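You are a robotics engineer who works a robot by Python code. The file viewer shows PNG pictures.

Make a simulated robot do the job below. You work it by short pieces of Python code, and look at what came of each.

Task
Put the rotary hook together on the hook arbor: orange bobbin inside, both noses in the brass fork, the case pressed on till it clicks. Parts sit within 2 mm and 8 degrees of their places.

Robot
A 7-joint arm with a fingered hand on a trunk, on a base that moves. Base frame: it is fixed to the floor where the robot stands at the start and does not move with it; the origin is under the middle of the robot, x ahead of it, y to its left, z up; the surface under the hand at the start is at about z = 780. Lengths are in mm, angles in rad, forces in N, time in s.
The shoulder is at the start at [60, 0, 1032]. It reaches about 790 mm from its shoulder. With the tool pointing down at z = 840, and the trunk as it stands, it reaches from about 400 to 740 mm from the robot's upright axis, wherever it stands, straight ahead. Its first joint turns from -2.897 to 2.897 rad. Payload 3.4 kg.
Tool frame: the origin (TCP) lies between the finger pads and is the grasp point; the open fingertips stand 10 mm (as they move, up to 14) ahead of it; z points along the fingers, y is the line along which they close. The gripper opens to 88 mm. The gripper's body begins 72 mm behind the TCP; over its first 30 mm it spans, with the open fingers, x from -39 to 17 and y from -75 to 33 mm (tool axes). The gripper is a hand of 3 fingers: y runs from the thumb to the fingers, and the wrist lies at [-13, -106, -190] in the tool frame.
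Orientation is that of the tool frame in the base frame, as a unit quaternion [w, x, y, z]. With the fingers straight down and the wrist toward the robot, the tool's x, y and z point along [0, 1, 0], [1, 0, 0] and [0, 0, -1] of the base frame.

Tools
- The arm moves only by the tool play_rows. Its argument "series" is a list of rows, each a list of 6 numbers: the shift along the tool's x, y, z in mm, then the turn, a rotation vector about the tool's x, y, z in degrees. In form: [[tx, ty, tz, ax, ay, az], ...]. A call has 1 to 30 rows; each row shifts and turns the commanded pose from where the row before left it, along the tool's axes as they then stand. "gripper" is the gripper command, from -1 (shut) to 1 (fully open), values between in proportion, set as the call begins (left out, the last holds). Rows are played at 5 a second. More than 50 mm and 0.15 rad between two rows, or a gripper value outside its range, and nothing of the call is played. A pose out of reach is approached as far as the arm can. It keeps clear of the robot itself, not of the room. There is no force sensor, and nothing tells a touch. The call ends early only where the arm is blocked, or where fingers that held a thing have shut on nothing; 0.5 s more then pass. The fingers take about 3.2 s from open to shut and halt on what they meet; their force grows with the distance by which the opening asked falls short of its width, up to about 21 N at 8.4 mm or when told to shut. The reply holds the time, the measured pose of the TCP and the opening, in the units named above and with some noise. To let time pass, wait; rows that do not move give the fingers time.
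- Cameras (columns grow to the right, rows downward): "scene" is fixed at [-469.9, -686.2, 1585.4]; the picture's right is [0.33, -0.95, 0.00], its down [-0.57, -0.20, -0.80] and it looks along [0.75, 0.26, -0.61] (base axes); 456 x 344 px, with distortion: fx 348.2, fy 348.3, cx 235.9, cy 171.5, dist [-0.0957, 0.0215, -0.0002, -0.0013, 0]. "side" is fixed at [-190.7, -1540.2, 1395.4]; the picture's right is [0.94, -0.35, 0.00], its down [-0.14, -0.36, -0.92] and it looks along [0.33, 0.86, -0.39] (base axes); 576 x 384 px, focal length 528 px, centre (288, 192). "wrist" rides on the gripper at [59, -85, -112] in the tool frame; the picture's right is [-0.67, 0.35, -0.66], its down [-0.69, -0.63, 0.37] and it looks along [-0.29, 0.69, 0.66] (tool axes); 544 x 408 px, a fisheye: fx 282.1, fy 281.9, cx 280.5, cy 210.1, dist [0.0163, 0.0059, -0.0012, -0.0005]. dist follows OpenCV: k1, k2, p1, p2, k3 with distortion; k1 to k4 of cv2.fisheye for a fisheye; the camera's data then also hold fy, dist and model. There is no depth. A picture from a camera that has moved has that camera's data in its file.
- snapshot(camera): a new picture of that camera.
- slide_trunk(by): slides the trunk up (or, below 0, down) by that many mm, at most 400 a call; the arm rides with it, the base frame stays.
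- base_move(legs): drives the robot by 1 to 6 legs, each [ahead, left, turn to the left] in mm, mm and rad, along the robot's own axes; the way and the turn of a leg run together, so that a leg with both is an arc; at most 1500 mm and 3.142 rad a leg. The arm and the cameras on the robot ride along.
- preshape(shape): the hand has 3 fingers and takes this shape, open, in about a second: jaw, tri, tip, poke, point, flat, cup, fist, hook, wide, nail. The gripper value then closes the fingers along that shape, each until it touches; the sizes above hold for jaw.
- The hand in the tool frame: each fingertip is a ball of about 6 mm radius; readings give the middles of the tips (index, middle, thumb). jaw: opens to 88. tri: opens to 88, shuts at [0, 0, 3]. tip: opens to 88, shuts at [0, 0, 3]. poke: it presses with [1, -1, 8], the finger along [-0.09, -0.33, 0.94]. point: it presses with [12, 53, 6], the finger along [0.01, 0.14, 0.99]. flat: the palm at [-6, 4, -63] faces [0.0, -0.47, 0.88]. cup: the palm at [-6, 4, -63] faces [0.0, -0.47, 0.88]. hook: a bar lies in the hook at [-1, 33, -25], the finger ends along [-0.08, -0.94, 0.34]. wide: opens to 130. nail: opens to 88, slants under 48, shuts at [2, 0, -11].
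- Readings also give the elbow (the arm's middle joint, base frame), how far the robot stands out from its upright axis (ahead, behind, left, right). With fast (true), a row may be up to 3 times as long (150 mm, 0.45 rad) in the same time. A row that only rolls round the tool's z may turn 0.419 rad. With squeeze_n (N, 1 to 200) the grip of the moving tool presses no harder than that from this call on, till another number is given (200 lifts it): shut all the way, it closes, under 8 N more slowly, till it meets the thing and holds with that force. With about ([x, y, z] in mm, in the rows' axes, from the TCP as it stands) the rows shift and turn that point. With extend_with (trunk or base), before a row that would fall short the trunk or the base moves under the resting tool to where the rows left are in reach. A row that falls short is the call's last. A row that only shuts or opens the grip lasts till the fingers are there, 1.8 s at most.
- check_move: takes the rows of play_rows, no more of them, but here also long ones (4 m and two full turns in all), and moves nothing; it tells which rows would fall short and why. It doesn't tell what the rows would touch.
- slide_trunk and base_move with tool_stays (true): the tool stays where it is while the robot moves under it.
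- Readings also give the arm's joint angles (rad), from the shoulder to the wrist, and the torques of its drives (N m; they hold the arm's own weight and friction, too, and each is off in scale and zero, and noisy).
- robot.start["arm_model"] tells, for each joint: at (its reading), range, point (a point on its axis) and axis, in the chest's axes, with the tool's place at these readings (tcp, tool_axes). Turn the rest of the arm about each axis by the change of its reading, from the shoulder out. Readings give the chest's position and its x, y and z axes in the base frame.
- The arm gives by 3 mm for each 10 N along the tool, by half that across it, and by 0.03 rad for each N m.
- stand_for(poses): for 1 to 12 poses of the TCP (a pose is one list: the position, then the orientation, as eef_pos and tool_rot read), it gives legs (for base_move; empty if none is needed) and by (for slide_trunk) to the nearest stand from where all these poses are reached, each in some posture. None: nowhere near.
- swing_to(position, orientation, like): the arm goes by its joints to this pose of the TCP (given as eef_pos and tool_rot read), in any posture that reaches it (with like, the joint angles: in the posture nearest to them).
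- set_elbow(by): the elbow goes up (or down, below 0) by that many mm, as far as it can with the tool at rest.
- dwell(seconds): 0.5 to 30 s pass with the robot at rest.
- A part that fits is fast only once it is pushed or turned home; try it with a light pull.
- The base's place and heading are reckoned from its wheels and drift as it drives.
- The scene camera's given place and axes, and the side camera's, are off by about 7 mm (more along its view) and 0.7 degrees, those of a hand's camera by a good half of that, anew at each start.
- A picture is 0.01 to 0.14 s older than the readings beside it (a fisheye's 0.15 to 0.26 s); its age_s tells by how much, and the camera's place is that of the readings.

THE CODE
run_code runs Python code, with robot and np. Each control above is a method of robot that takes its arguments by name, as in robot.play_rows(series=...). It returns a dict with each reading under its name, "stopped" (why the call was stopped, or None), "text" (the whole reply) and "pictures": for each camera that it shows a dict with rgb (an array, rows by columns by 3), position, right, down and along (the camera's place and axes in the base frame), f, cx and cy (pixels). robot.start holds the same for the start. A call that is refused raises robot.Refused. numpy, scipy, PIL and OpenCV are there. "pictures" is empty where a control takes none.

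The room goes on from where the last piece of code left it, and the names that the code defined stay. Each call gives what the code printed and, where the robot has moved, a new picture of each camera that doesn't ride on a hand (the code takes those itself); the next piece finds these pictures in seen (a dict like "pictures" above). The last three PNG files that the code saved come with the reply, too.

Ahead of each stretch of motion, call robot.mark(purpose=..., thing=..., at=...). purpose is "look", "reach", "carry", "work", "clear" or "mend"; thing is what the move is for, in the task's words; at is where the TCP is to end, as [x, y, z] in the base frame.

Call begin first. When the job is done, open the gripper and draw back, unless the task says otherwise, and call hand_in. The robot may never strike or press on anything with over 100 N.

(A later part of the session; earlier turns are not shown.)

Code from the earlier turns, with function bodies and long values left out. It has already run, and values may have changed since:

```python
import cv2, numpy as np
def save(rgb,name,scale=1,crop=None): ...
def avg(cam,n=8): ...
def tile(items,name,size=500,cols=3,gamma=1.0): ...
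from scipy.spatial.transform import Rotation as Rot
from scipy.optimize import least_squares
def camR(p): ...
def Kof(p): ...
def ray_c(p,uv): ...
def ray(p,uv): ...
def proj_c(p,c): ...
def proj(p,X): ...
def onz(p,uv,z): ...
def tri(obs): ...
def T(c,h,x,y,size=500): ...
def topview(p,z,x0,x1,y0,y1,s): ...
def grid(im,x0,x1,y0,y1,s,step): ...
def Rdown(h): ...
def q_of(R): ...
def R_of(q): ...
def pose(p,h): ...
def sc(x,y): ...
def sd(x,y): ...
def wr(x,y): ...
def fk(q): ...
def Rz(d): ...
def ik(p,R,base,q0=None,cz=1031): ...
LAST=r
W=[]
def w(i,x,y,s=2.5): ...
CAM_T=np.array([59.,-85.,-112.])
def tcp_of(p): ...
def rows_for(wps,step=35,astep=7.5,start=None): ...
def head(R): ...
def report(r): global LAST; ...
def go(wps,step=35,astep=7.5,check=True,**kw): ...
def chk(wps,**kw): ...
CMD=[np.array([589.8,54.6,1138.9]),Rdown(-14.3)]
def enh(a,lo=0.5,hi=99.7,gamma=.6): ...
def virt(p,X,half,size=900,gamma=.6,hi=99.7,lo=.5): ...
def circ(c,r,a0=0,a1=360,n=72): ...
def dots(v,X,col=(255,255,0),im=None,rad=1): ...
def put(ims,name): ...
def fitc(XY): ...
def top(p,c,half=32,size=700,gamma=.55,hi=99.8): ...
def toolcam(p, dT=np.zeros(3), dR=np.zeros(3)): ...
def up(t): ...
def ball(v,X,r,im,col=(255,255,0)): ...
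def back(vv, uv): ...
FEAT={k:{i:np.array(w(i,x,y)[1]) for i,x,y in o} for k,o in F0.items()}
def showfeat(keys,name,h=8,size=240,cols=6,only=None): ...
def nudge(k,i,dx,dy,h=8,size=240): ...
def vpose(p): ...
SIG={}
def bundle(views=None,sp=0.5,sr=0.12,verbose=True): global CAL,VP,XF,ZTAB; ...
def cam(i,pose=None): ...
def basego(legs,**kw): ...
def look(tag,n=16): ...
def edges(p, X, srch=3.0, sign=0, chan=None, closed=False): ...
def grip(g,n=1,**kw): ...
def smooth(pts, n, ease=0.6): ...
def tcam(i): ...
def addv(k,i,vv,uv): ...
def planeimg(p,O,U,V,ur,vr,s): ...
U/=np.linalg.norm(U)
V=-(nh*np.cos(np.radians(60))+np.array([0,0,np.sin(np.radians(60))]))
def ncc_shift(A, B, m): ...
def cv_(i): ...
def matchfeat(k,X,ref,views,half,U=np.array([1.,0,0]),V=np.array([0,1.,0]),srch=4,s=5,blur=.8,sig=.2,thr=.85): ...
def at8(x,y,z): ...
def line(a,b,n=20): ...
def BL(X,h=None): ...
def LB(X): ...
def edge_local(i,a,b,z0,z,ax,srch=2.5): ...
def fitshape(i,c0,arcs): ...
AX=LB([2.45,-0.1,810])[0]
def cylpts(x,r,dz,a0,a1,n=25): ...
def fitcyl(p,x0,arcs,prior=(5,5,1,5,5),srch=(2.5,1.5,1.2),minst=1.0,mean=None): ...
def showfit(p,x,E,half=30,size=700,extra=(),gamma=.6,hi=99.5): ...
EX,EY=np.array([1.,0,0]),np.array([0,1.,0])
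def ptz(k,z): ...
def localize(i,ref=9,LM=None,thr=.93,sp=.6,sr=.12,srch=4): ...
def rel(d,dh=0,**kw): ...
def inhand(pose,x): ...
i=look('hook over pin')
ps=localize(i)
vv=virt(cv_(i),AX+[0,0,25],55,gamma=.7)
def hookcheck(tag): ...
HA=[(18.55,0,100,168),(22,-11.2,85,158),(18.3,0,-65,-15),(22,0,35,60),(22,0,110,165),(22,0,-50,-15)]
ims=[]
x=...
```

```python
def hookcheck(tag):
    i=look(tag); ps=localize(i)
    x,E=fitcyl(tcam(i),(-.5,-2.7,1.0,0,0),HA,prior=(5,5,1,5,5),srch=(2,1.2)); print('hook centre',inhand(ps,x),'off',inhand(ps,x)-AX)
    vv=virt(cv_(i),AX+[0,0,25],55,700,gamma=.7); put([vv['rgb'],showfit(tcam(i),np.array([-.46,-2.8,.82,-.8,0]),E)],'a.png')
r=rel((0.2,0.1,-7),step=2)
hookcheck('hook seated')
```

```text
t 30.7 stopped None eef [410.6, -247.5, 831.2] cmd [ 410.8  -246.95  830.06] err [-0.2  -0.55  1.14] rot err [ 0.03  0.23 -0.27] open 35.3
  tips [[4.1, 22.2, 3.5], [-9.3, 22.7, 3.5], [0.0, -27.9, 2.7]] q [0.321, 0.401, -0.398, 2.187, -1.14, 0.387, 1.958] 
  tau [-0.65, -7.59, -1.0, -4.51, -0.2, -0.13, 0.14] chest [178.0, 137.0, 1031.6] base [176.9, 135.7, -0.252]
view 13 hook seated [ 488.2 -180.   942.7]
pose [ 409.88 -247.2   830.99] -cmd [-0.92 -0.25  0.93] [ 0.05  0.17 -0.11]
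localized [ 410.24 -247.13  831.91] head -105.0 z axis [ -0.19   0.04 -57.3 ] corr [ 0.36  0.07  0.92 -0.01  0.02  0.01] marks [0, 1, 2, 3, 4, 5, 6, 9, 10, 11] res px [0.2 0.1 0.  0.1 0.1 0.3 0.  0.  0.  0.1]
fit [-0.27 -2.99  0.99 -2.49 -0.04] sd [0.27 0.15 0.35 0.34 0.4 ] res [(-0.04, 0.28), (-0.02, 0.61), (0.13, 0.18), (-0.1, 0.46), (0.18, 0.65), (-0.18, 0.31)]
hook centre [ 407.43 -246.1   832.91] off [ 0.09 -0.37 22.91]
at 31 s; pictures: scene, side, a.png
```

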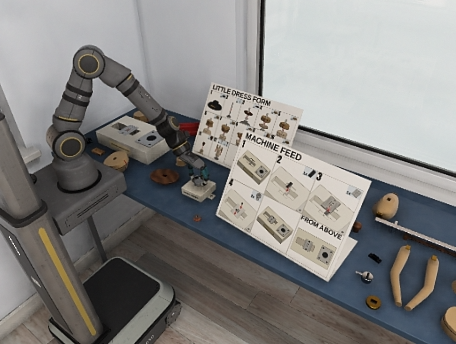

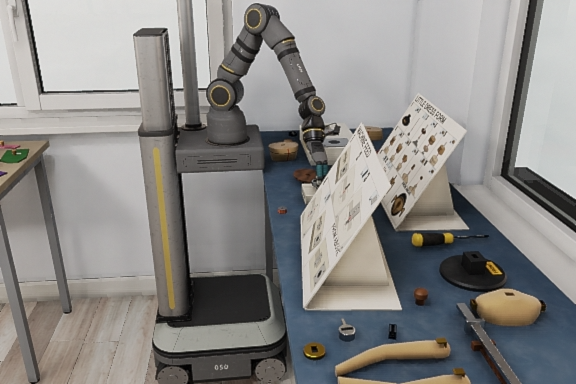

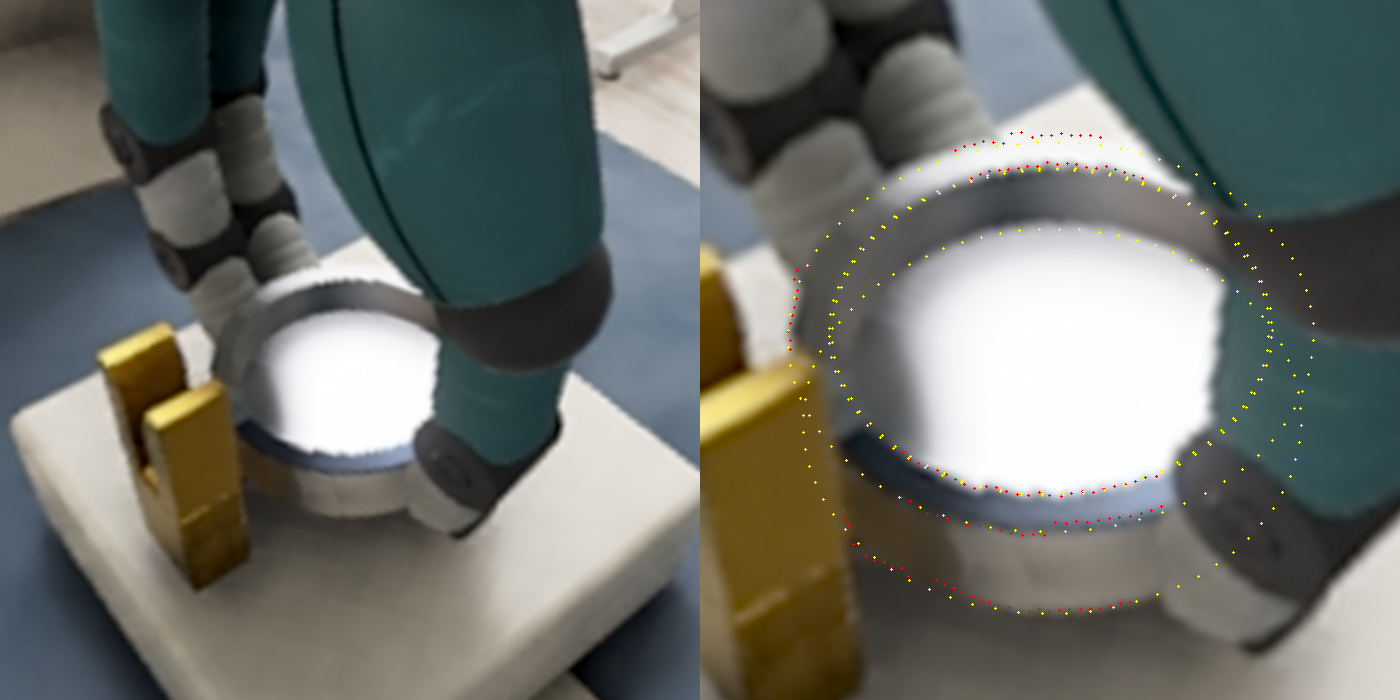

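```python
robot.mark(purpose='clear',thing='rotary hook',at=[415,-225,935])
r=grip(0.28)
r=go([(CMD[0]+[0,0,10],CMD[1],5),(CMD[0]+[0,0,40],CMD[1],15),((415,-225,935),-105,17)])
i=look('hook placed'); ps=localize(i)
x,E=fitcyl(cv_(i),np.r_[AX[:2],833,0,0],[(22,0,130,330),(18.4,0,0,360)],prior=(5,5,.3,5,5),srch=(1.5,1.2))
vv=virt(cv_(i),AX+[0,0,20],55,700,gamma=.8); put([vv['rgb'],showfit(cv_(i),x,E,gamma=1)],'a.png')
print(onz(cv_(10),[T((32,127),18,252,194)],800),onz(cv_(10),[T((32,127),18,252,212),T((32,127),18,338,392)],796))
put([top(cv_(10),(560,374,796),40),virt(cv_(10),(560,374,790),40,700)['rgb']],'b.png')
```

```text
t 31.9 stopped None eef [410.5, -248.4, 831.4] cmd [ 410.8  -246.95  830.06] err [-0.3  -1.45  1.34] rot err [ 0.01  0.11 -0.16] open 57.6
  tips [[5.4, 33.8, 2.5], [-8.7, 34.4, 2.7], [-0.1, -34.6, 2.0]] q [0.321, 0.403, -0.4, 2.189, -1.143, 0.386, 1.963] 
  tau [-0.54, -8.41, -1.14, -3.77, -0.16, 0.16, 0.1] chest [178.1, 136.9, 1031.5] base [176.9, 135.7, -0.252]
t 34.2 stopped None eef [414.8, -223.9, 934.9] cmd [ 415. -225.  935.] err [-0.2  1.1 -0.1] rot err [ 0.01  0.11 -0.06] open 58.7
  tips [[5.4, 33.8, 2.5], [-8.7, 34.4, 2.7], [-0.1, -34.6, 2.0]] q [0.342, 0.047, -0.304, 2.196, -0.859, 0.679, 1.567] 
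  tau [-0.64, -6.56, -0.06, -5.36, -0.17, 0.07, 0.03] chest [177.9, 137.0, 1031.5] base [176.9, 135.7, -0.252]
view 14 hook placed [ 494.  -157.2 1047.7]
pose [ 414.94 -224.07  935.34] -cmd [-0.06  0.93  0.34] [-0.01  0.07  0.02]
localized [ 414.82 -224.69  934.44] head -104.99 z axis [ -0.05  -0.09 -57.3 ] corr [-0.12 -0.61 -0.9  -0.08 -0.02 -0.01] marks [0, 1, 2, 3, 4, 5, 6, 7, 8, 9, 10, 11] res px [0.1 0.1 0.2 0.2 0.1 0.2 0.1 0.  0.  0.2 0.1 0.1]
fit [ 408.21 -244.69  834.93   -1.31    0.79] sd [0.22 0.22 0.53 0.49 0.52] res [(-0.28, 0.27), (0.15, 0.37)]
[[571.03 373.45 800.  ]] [[571.13 373.63 796.  ]
 [564.71 343.51 796.  ]]
at 34 s; pictures: scene, side, a.png, b.png
```

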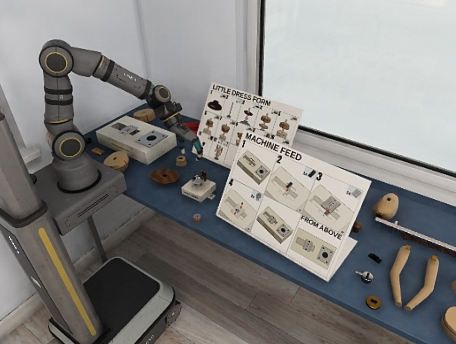

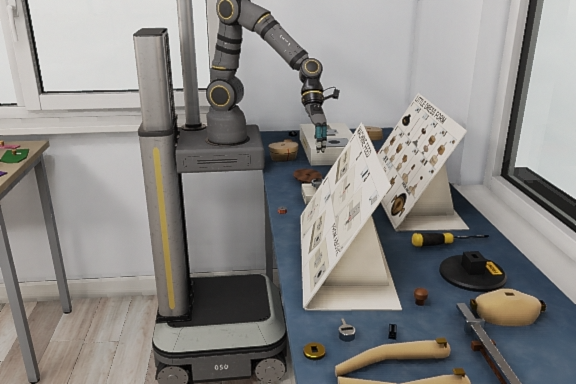

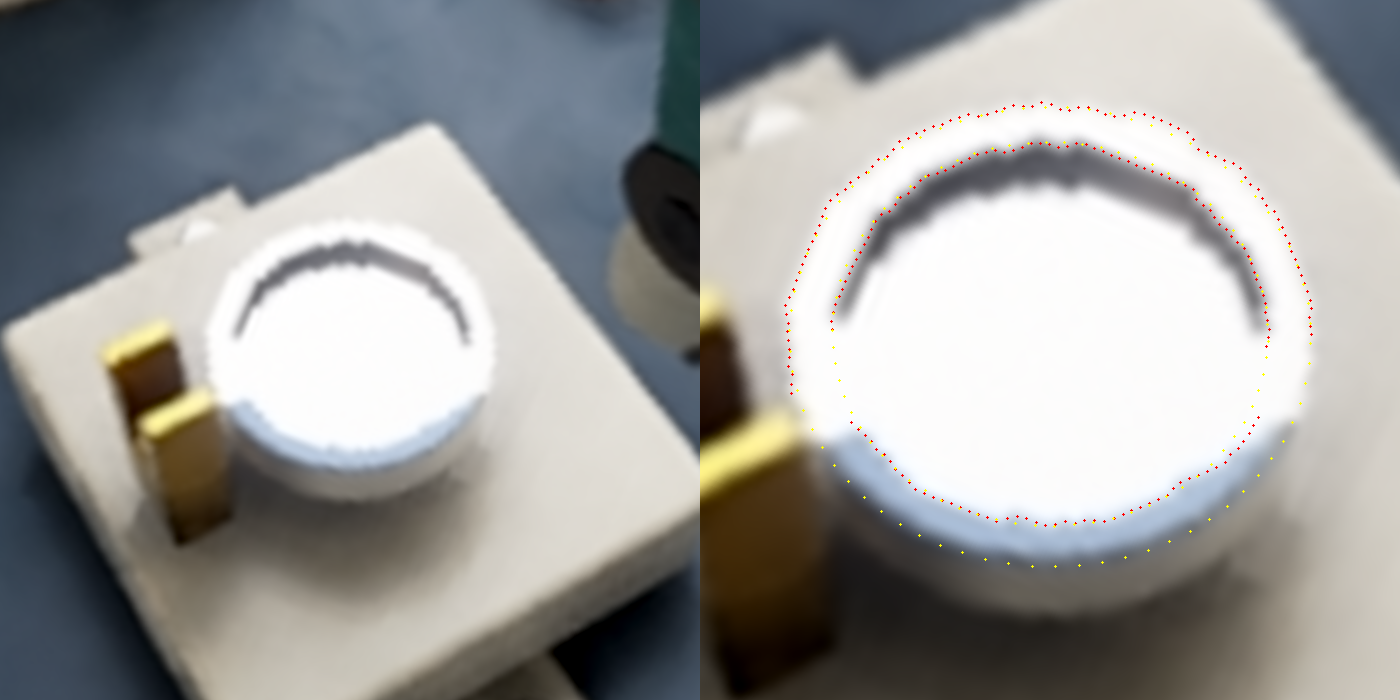

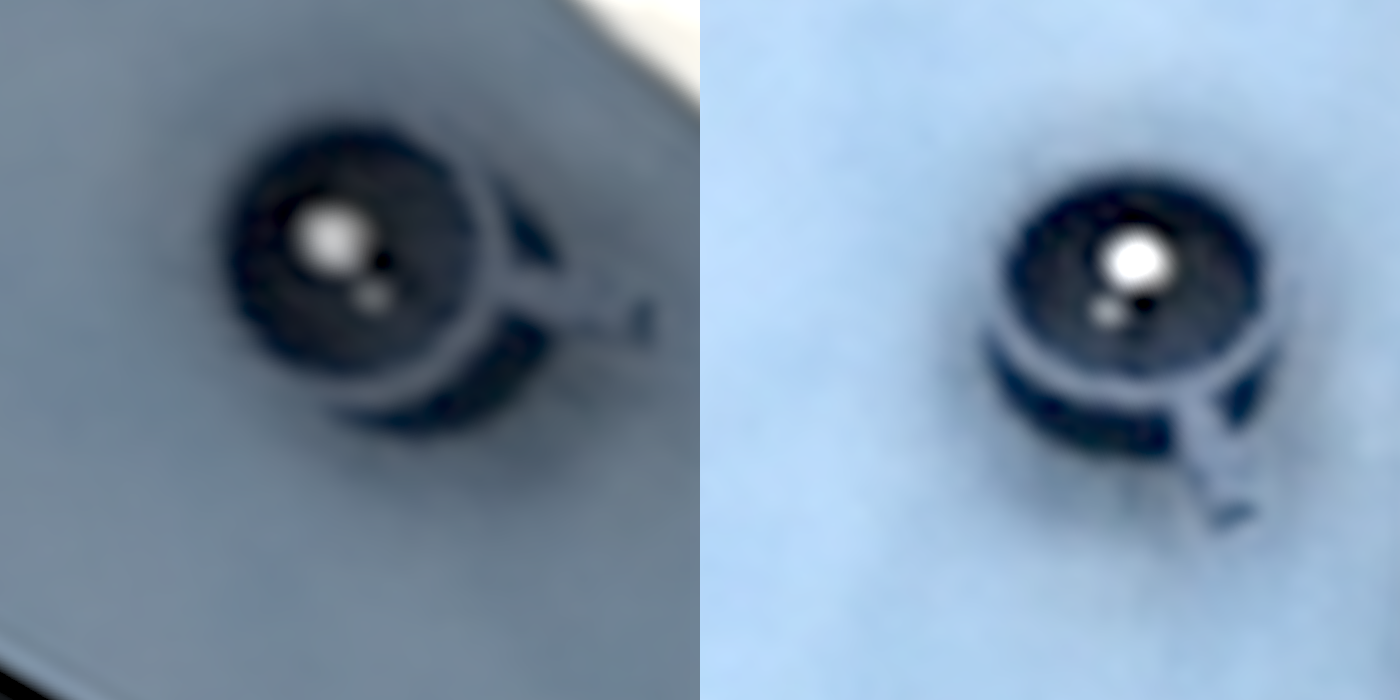

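```python
BASE=(178.0,137.0,-14.22)
def fkw(q,base=None):
    base=base or BASE; Rb=Rz(base[2]); o=np.array([base[0],base[1],1031.5]); t,R,J=fk(q); return Rb@t+o,Rb@R,J@Rb.T+o
q0=np.array(LAST['joint angles']); print(fkw(q0)[0])
tgt=(568,362,905); q1,err,el,wr_=ik(tgt,Rdown(158),BASE); print(q1,err,el,wr_)
for s in np.linspace(0,1,13):
    t,R,J=fkw(q0+(q1-q0)*s); c_=t+R@CAM_T; print(round(s,2),'tcp',t.round(),'cam',c_.round(),'wrist',J[5].round(),'elbow',J[3].round(),'z',R[:,2])
```

```text
[ 416.53 -225.3   934.32]
[-0.7   0.69  0.01  1.36  0.46  1.55 -2.42] 0.00016686896866921185 [ 410.35  205.22 1209.52] [ 670.88  334.07 1094.79]
0.0 tcp [ 417. -225.  934.] cam [ 496. -158. 1046.] wrist [ 432. -120. 1124.] elbow [ 268.   88. 1290.] z [-0.  0. -1.]
0.08 tcp [ 448. -198.  930.] cam [ 526. -120. 1035.] wrist [ 471. -107. 1126.] elbow [ 284.   85. 1288.] z [-0.19  0.07 -0.98]
0.17 tcp [ 477. -165.  926.] cam [ 549.  -77. 1027.] wrist [ 509.  -87. 1127.] elbow [ 300.   84. 1284.] z [-0.37  0.09 -0.92]
0.25 tcp [ 504. -128.  923.] cam [ 562.  -31. 1025.] wrist [ 545.  -63. 1127.] elbow [ 316.   86. 1280.] z [-0.54  0.05 -0.84]
0.33 tcp [528. -88. 921.] cam [ 569.   13. 1029.] wrist [ 578.  -32. 1126.] elbow [ 332.   91. 1274.] z [-0.65 -0.04 -0.76]
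0.42 tcp [550. -44. 920.] cam [ 571.   52. 1036.] wrist [ 608.    3. 1124.] elbow [ 347.   98. 1269.] z [-0.7  -0.18 -0.69]
0.5 tcp [568.   2. 918.] cam [ 571.   86. 1046.] wrist [ 633.   43. 1122.] elbow [ 362.  107. 1262.] z [-0.69 -0.33 -0.65]
0.58 tcp [584.  52. 916.] cam [ 572.  113. 1055.] wrist [ 654.   86. 1119.] elbow [ 375.  119. 1255.] z [-0.6  -0.47 -0.65]
0.67 tcp [595. 107. 912.] cam [ 577.  137. 1061.] wrist [ 670.  133. 1115.] elbow [ 386.  133. 1247.] z [-0.45 -0.56 -0.7 ]
0.75 tcp [601. 165. 908.] cam [ 586.  161. 1060.] wrist [ 679.  182. 1111.] elbow [ 396.  149. 1239.] z [-0.28 -0.56 -0.78]
0.83 tcp [600. 228. 905.] cam [ 600.  189. 1052.] wrist [ 682.  232. 1106.] elbow [ 403.  167. 1230.] z [-0.13 -0.46 -0.88]
0.92 tcp [589. 294. 903.] cam [ 614.  226. 1037.] wrist [ 680.  283. 1101.] elbow [ 408.  186. 1220.] z [-0.02 -0.26 -0.97]
1.0 tcp [568. 362. 906.] cam [ 625.  275. 1018.] wrist [ 671.  334. 1095.] elbow [ 410.  205. 1210.] z [ 0. -0. -1.]
at 34 s; pictures: none, as the robot has not moved
```

```python
def swing(tgt,h,like):
    r=robot.swing_to(position=[float(a) for a in tgt],orientation=q_of(Rdown(h)),like=[float(a) for a in like]); CMD[0]=np.array(tgt,float); CMD[1]=Rdown(h); report(r); print('elbow',r['elbow']); return r
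Q_ARB=np.array(LAST['joint angles'])
tgt=(570,368,925); q1,err,el,wr_=ik(tgt,Rdown(160),BASE)
robot.mark(purpose='reach',thing='black basket of the rotary hook',at=[571,372,795])
r=swing(tgt,160,q1); print(r['text'])
i=look('basket high',24); save(W[i]['rgb'],'wrist.png',2.5)
vb=virt(cv_(i),(571,374,790),40,700); put([top(cv_(i),(571,374,796),40),vb['rgb']],'b.png')
```

```text
t 38.3 stopped None eef [570.7, 368.7, 924.0] cmd [570. 368. 925.] err [ 0.7  0.7 -1. ] rot err [-0.23  0.12  0.05] open 58.7
  tips [[5.4, 33.8, 2.5], [-8.7, 34.4, 2.7], [-0.1, -34.6, 2.0]] q [-0.681, 0.7, 0.058, 1.286, 0.424, 1.62, -2.389] 
  tau [-0.38, -11.11, 0.29, -5.05, 0.32, 0.41, 0.06] chest [178.8, 138.2, 1032.5] base [176.9, 135.7, -0.252]
elbow [411.0, 207.6, 1207.1]
t: 38.3
eef_pos: [570.7, 368.7, 924.0]
tool_rot: [-0.002, -0.574, 0.819, -0.001]
opening: 58.7
shape: jaw
fingertips: [[5.4, 33.8, 2.5], [-8.7, 34.4, 2.7], [-0.1, -34.6, 2.0]]
joint angles: [-0.681, 0.7, 0.058, 1.286, 0.424, 1.62, -2.389]
joint torques: [-0.38, -11.11, 0.29, -5.05, 0.32, 0.41, 0.06]
elbow: [411.0, 207.6, 1207.1]
trunk travel left (down, up): [-505.0, 85.0]
robot x, y, heading: [176.9, 135.7, -0.252]
stands out: [491.0, 267.0, 379.0, 278.0]
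chest position: [178.8, 138.2, 1032.5]
chest axes: [[0.969, -0.2471, 0.0002], [0.2471, 0.969, -0.0011], [0.0001, 0.0012, 1.0]]
view 15 basket high [ 630.5  284.9 1037.1]
pose [570.43 368.71 924.46] -cmd [ 0.43  0.71 -0.54] [-0.25  0.17  0.1 ]
at 38 s; pictures: scene, side, wrist.png, b.png
```

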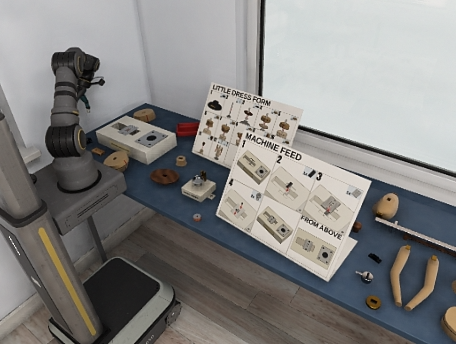

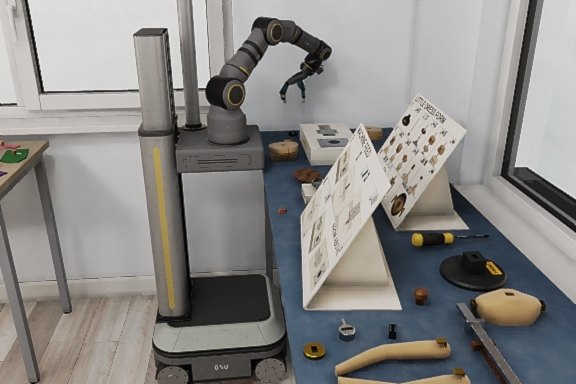

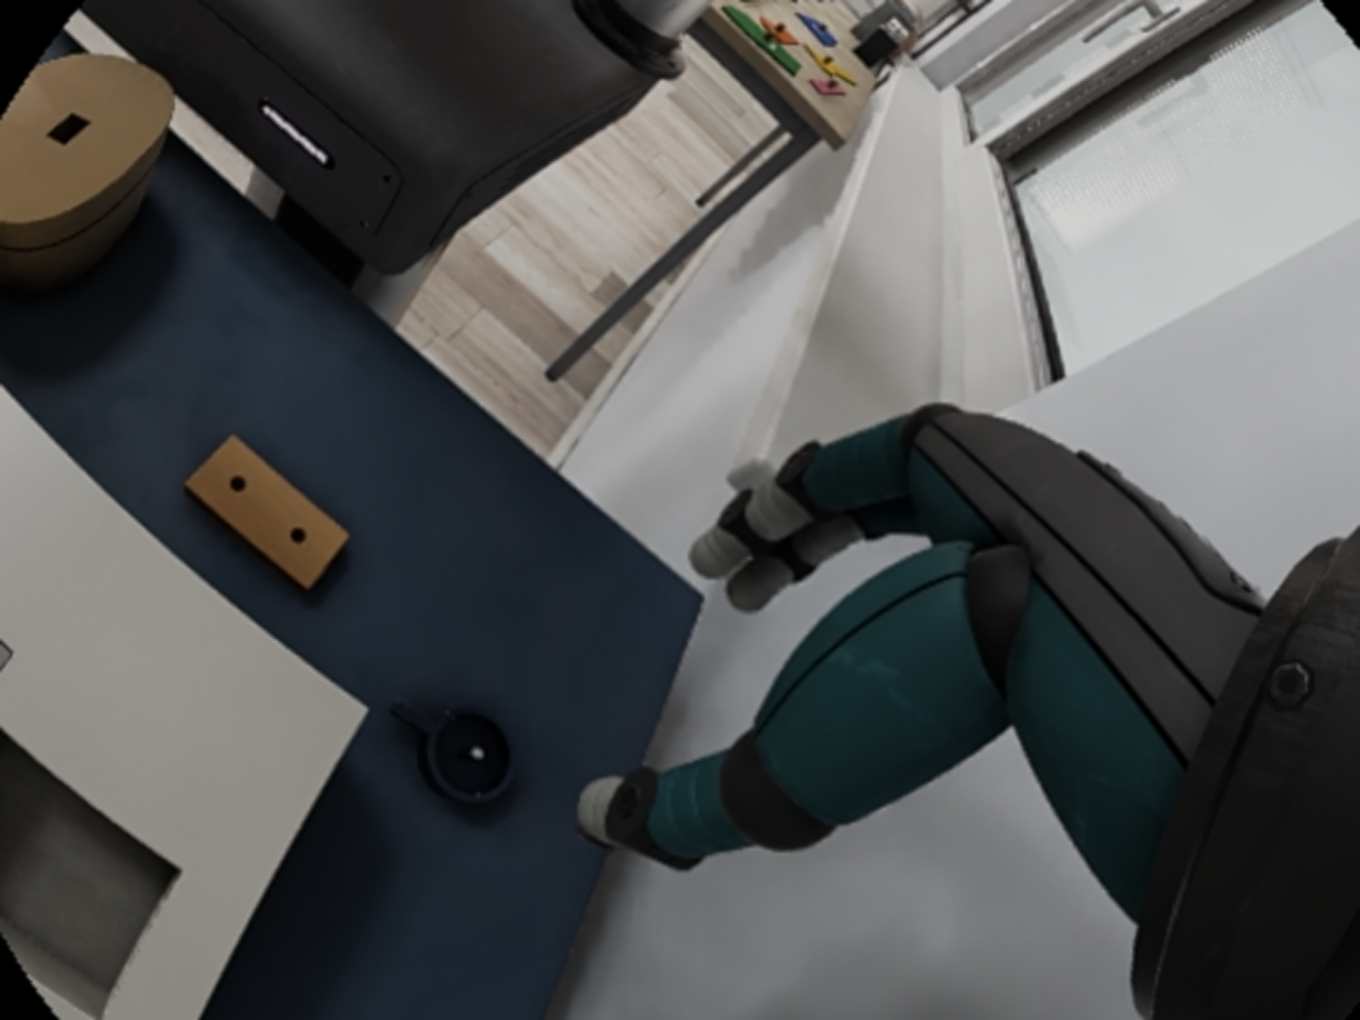

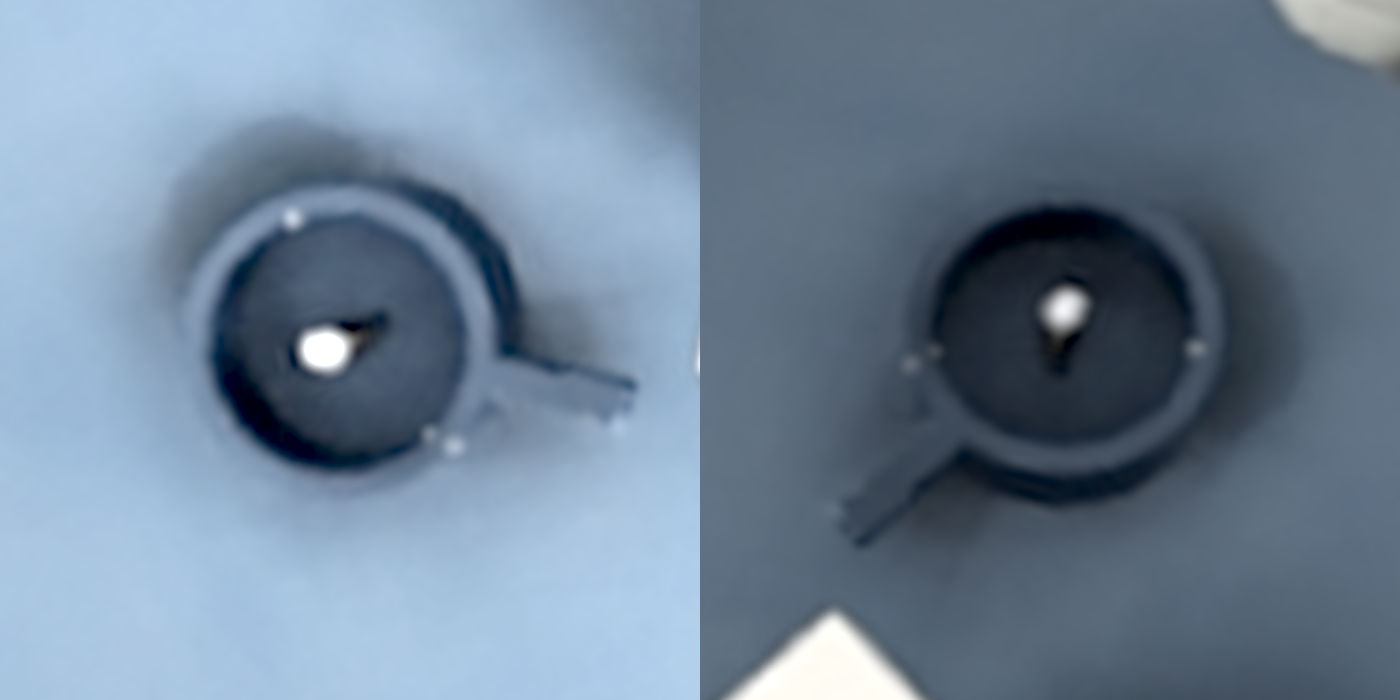

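```python
r=go([((571.5,373,860),162,16),((571.5,373,835),162,8)],gripper=0.15)
i=look('basket mid',32); save(W[i]['rgb'],'wrist.png',2.5)
vb2=virt(cv_(i),(572,372,790),40,700,hi=97); put([top(cv_(i),(571,374,796),40,hi=90),vb2['rgb']],'b.png')
F2={'cu1':[(10,106,478),(15,238,484)],'cu2':[(10,89,440),(15,298,536)],'bedN':[(10,132,311),(15,369,711)],'pock':[(10,230,305),(15,182,871),(0,37,496)],'stud':[(10,80,307),(15,477,752)]}
for k,o in F2.items(): FEAT[k]={j:np.array(w(j,x,y)[1]) for j,x,y in o}
FEAT['hip'][15]=np.array(w(15,68,129)[1])
for k in ['cu1','cu2','stud']:
    FEAT[k][16]=proj(cv_(16),tri([(cv_(j),uv) for j,uv in FEAT[k].items()])[0])[0]
showfeat(list(F2)+['hip'],'a.png',size=200,cols=7)
```

```text
t 41.2 stopped None eef [570.7, 373.5, 834.1] cmd [571.5 373.  835. ] err [-0.8  0.5 -0.9] rot err [ 0.09  0.07 -0.23] open 51.6
  tips [[5.0, 30.7, 4.4], [-8.5, 31.2, 3.3], [0.1, -32.6, 3.6]] q [-0.675, 0.873, 0.082, 1.307, 0.394, 1.447, -2.48] 
  tau [-0.3, -12.43, 0.51, -4.45, 0.29, 0.33, 0.04] chest [178.8, 138.2, 1032.5] base [176.9, 135.7, -0.252]
view 16 basket mid [634.  289.6 946. ]
pose [571.03 372.75 834.06] -cmd [-0.47 -0.25 -0.94] [ 0.05  0.04 -0.11]
at 41 s; pictures: scene, side, wrist.png, b.png, a.png
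```

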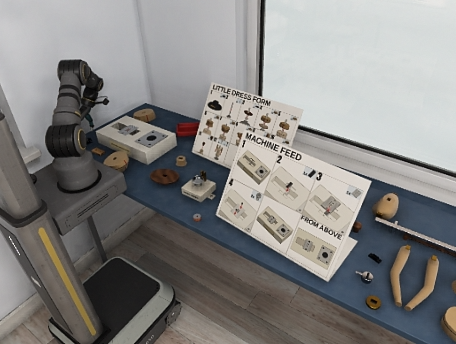

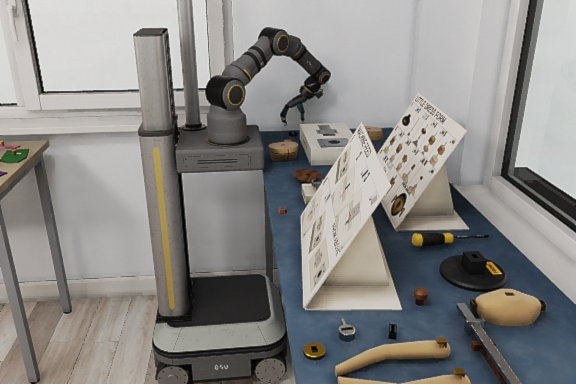

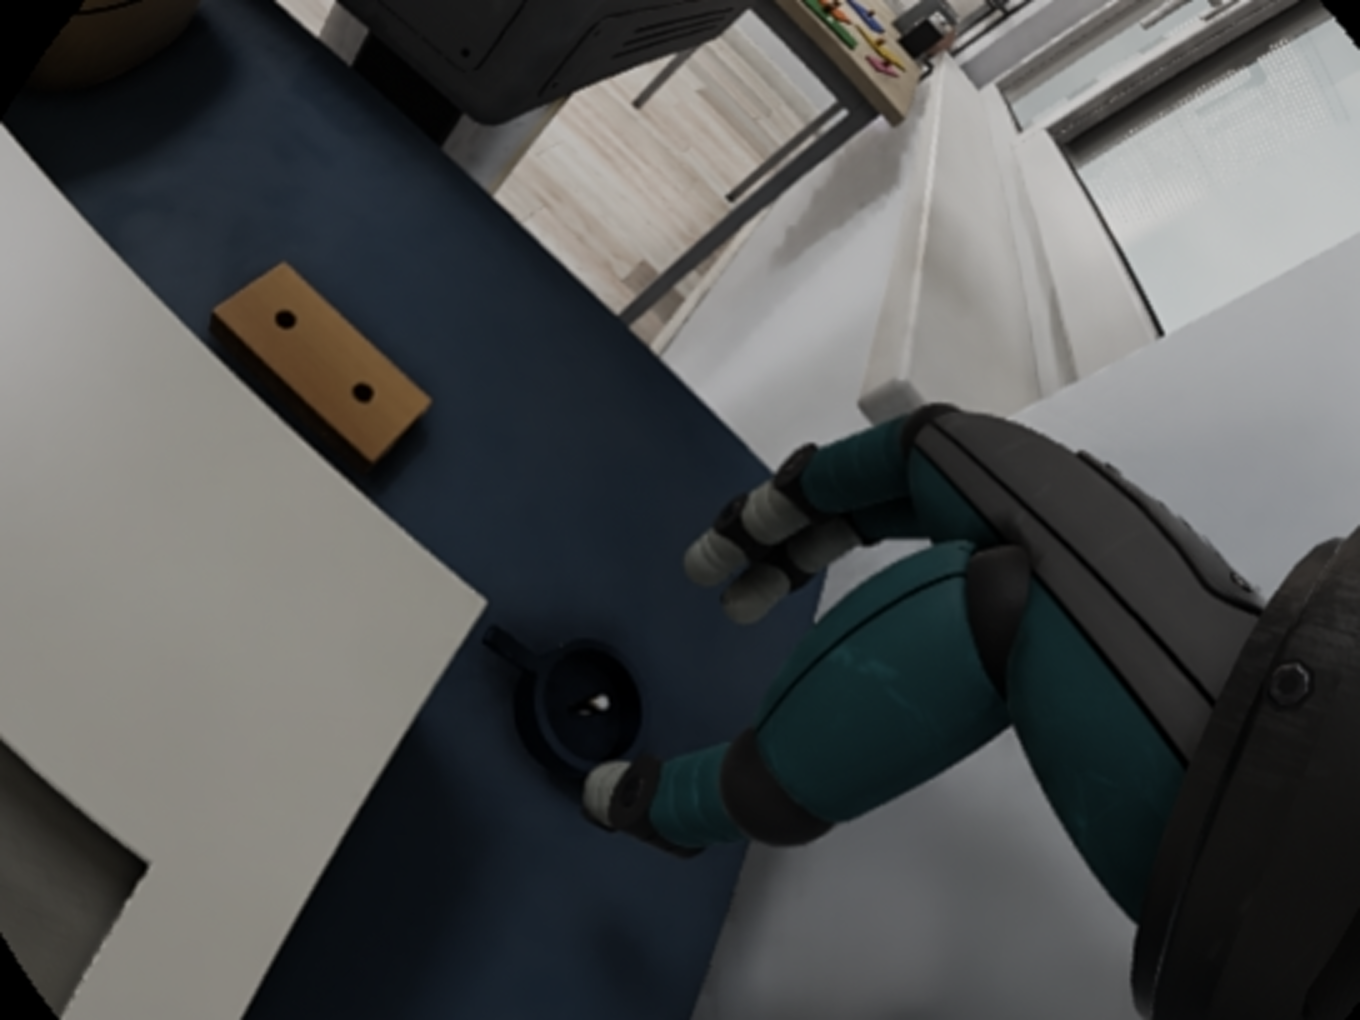

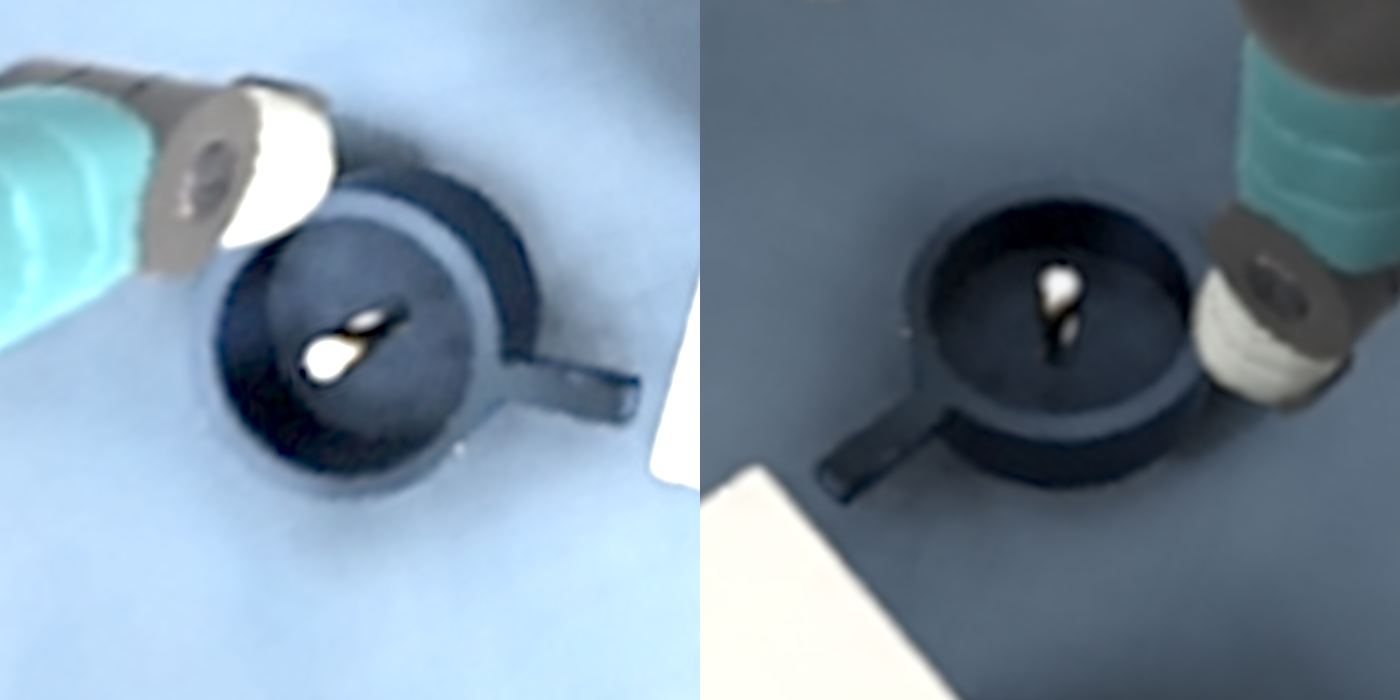

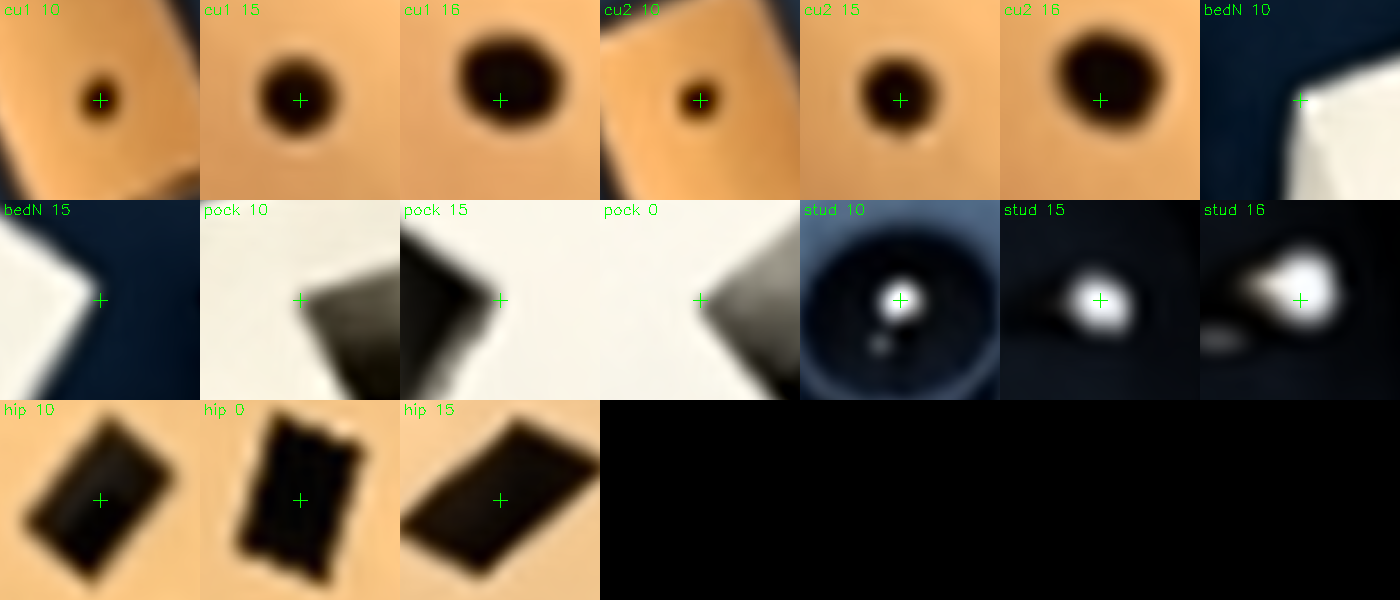

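```python
for a in [('cu1',10,-1,0),('cu1',15,-3,-3),('cu1',16,11,-18),('cu2',10,0,0),('cu2',15,-1,-5),('cu2',16,10,-20),('bedN',10,-5,-10),('bedN',15,1,-11),('pock',10,-4,-3),('pock',15,5,-7),('pock',0,-2,6),('stud',10,1,1),('stud',15,4,2),('stud',16,7,-13),('hip',15,0,-1)]: nudge(*a,size=200)
FEAT['bedN'][16]=np.array(w(16,489,602)[1]); FEAT['pock'][16]=np.array(w(16,150,863)[1])
SIG.update(cu1=.2,cu2=.2)
import copy
KEEP=copy.deepcopy((CAL,VP,XF,ZTAB))
bundle(sp=.4,sr=.1,verbose=False); print({k:XF[k] for k in ['cu1','cu2','bedN','pock','stud','tabA','m_tabA','m_tabB']}); print([ (j,VP[j][0]-vpose(W[j])[0]) for j in (8,9,15,16)])
NEW=copy.deepcopy((CAL,VP,XF,ZTAB))
CAL,VP,XF,ZTAB=copy.deepcopy(KEEP); VP[15]=NEW[1][15]; VP[16]=NEW[1][16]
for j in (15,16):
    p=cv_(j); c0=np.r_[XF.get('stud',NEW[2]['stud'])[:2],795]
    e1,_=edges(p,circ(c0,14.7,50,350,60),2); e2,_=edges(p,circ(c0,17.8,-85,-10,20),1.5); e3,_=edges(p,circ(c0-[0,0,15],17.8,-85,-20,20),2)
    for z in (794,795,796):
        f=fitc(onz(p,e1,z)); print(j,z,f,np.linalg.norm(onz(p,e2,z)[:,:2]-f[:2],axis=1).mean().round(2),np.linalg.norm(onz(p,e3,780)[:,:2]-f[:2],axis=1).mean().round(2))
vb2=virt(cv_(16),(571,366,790),30,1000,hi=88,gamma=.6); put(vb2['rgb'],'a.png')
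```

```text
dT [ 2.55  1.92 -1.27] dR [0.07 0.22 0.3 ] ztab 778.1437127724877 sd [0.45 0.36 0.5  0.09 0.08 0.11 1.61] cost 29.42105964101933 stands [[-0.23 -0.11  0.01]
 [ 2.36  2.   -0.04]]
{'cu1': array([509.24, 260.27, 790.01]), 'cu2': array([517.32, 289.07, 790.35]), 'bedN': array([579.91, 324.16, 841.64]), 'pock': array([637.63, 287.11, 841.23]), 'stud': array([571.05, 375.89, 797.69]), 'tabA': array([ 436.55, -183.88,  785.12]), 'm_tabA': array([ 436.15, -184.2 ,  783.97]), 'm_tabB': array([ 413.75, -178.02,  785.69])}
[(8, array([ 0.27, -0.2 , -0.15])), (9, array([-0.46,  0.12,  0.14])), (15, array([-0.17, -0.22,  0.03])), (16, array([ 0.27,  0.07, -0.02]))]
15 794 [571.13 375.91  15.09   0.17] 17.96 17.19
15 795 [571.36 375.53  15.03   0.17] 17.89 16.77
15 796 [571.59 375.15  14.97   0.17] 17.82 16.36
16 794 [570.87 375.94  15.18   0.12] 17.95 16.86
16 795 [571.26 375.37  15.08   0.12] 17.83 16.22
16 796 [571.65 374.8   14.98   0.12] 17.72 15.57
at 41 s; pictures: a.png
```

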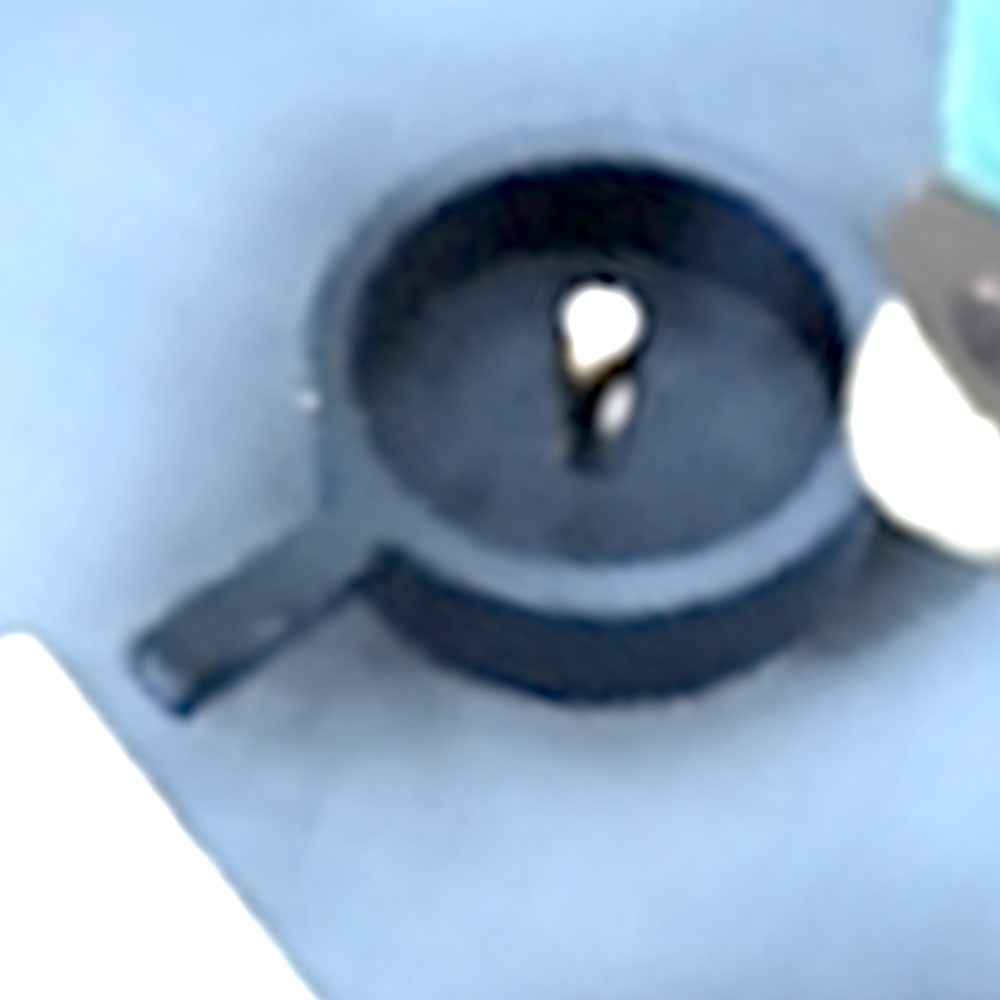

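```python
r=go([((570.1,373.6,806),162,8),((570.1,373.6,794.2),162,4)],gripper=0.08)
i=look('round basket',24)
vv=virt(cv_(i),(571,374,790),42,700,hi=85); a=dots(vv,circ((571,375.9,794),15.1))
p=cv_(i); e1,_=edges(p,circ((571,375.9,794),15.1,90,350,60),2); print(fitc(onz(p,e1,794)))
put(a,'a.png')
```

```text
t 43.1 stopped None eef [570.8, 374.5, 794.2] cmd [570.1 373.6 794.2] err [0.7 0.9 0. ] rot err [ 0.09  0.07 -0.23] open 47.2
  tips [[5.5, 29.6, 4.2], [-8.7, 30.7, 3.2], [-0.3, -29.9, 2.5]] q [-0.672, 0.958, 0.091, 1.293, 0.387, 1.379, -2.505] 
  tau [-0.24, -12.78, 0.49, -4.22, 0.28, 0.33, 0.04] chest [178.8, 138.2, 1032.5] base [176.9, 135.7, -0.252]
view 17 round basket [632.3 291.2 907.7]
pose [570.33 374.18 795.  ] -cmd [0.23 0.58 0.8 ] [ 0.08  0.04 -0.18]
[570.85 375.91  15.02   0.1 ]
at 43 s; pictures: scene, side, a.png
```

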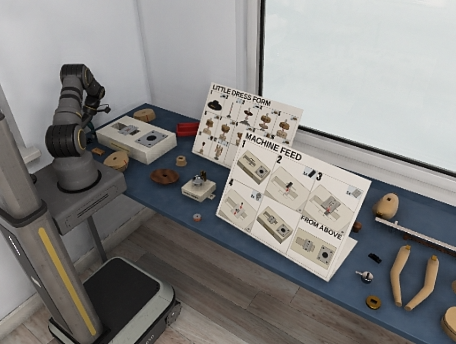

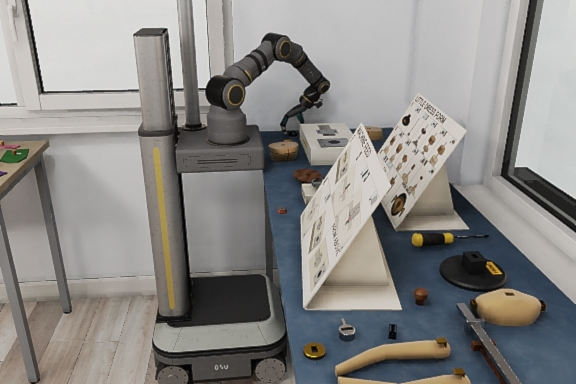

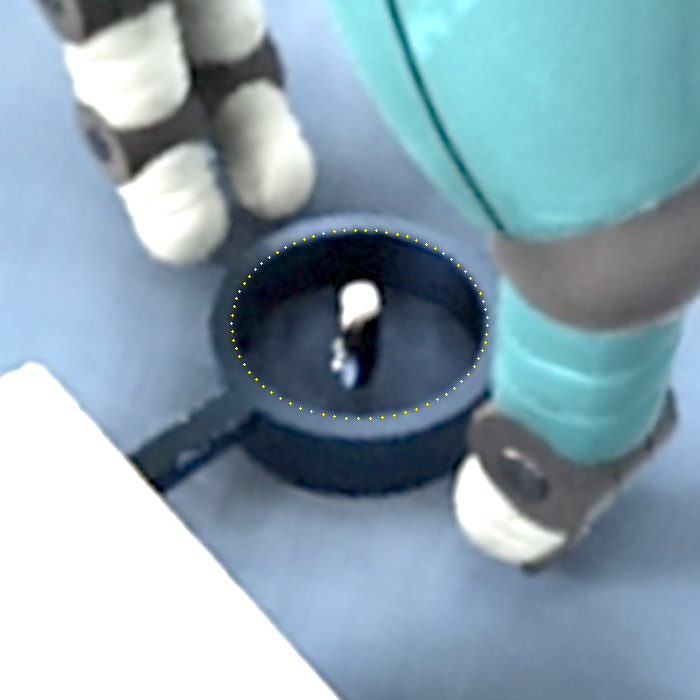

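```python
r=rel((-0.3,-0.6,-1.7))
r=grip(-1,squeeze_n=10)
i=look('basket gripped',24)
BA=[(15.05,0,-100,175),(17.9,0,115,165),(17.9,-11.4,110,160)]
x,E=fitcyl(tcam(i),(-.5,-2.5,1.0,0,0),BA,prior=(5,5,.7,5,5),srch=(2.5,1.5,1.2),minst=.5)
put(showfit(tcam(i),x,E,40,900,hi=80),'a.png')
```

```text
t 43.6 stopped None eef [569.8, 372.3, 793.5] cmd [569.8 373.  792.5] err [-0.  -0.7  1. ] rot err [ 0.09  0.07 -0.23] open 47.2
  tips [[5.5, 29.6, 4.2], [-8.7, 30.7, 3.2], [-0.3, -29.9, 2.5]] q [-0.668, 0.958, 0.091, 1.299, 0.387, 1.374, -2.508] 
  tau [-0.2, -11.93, 0.35, -4.05, 0.22, 0.33, 0.04] chest [178.9, 138.2, 1032.5] base [176.9, 135.7, -0.252]
t 45.5 stopped None eef [569.9, 372.2, 793.3] cmd [569.8 373.  792.5] err [ 0.1 -0.8  0.8] rot err [ 0.09  0.07 -0.23] open 28.0
  tips [[5.2, 17.8, 3.2], [-10.1, 19.9, 3.3], [-0.7, -22.1, 2.0]] q [-0.668, 0.96, 0.091, 1.299, 0.387, 1.374, -2.508] 
  tau [-0.51, -12.27, 0.41, -4.46, 0.27, 0.43, 0.07] chest [178.9, 138.2, 1032.5] base [176.9, 135.7, -0.252]
view 18 basket gripped [633.4 289.6 905.7]
pose [570.25 372.21 793.65] -cmd [ 0.45 -0.79  1.15] [ 0.1   0.1  -0.14]
fit [-1.82 -0.68  4.17 -0.52  3.13] sd [0.42 0.26 0.55 0.61 0.52] res [(-0.21, 0.78), (0.15, 0.8), (0.47, 0.7)]
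at 46 s; pictures: scene, side, a.png
```

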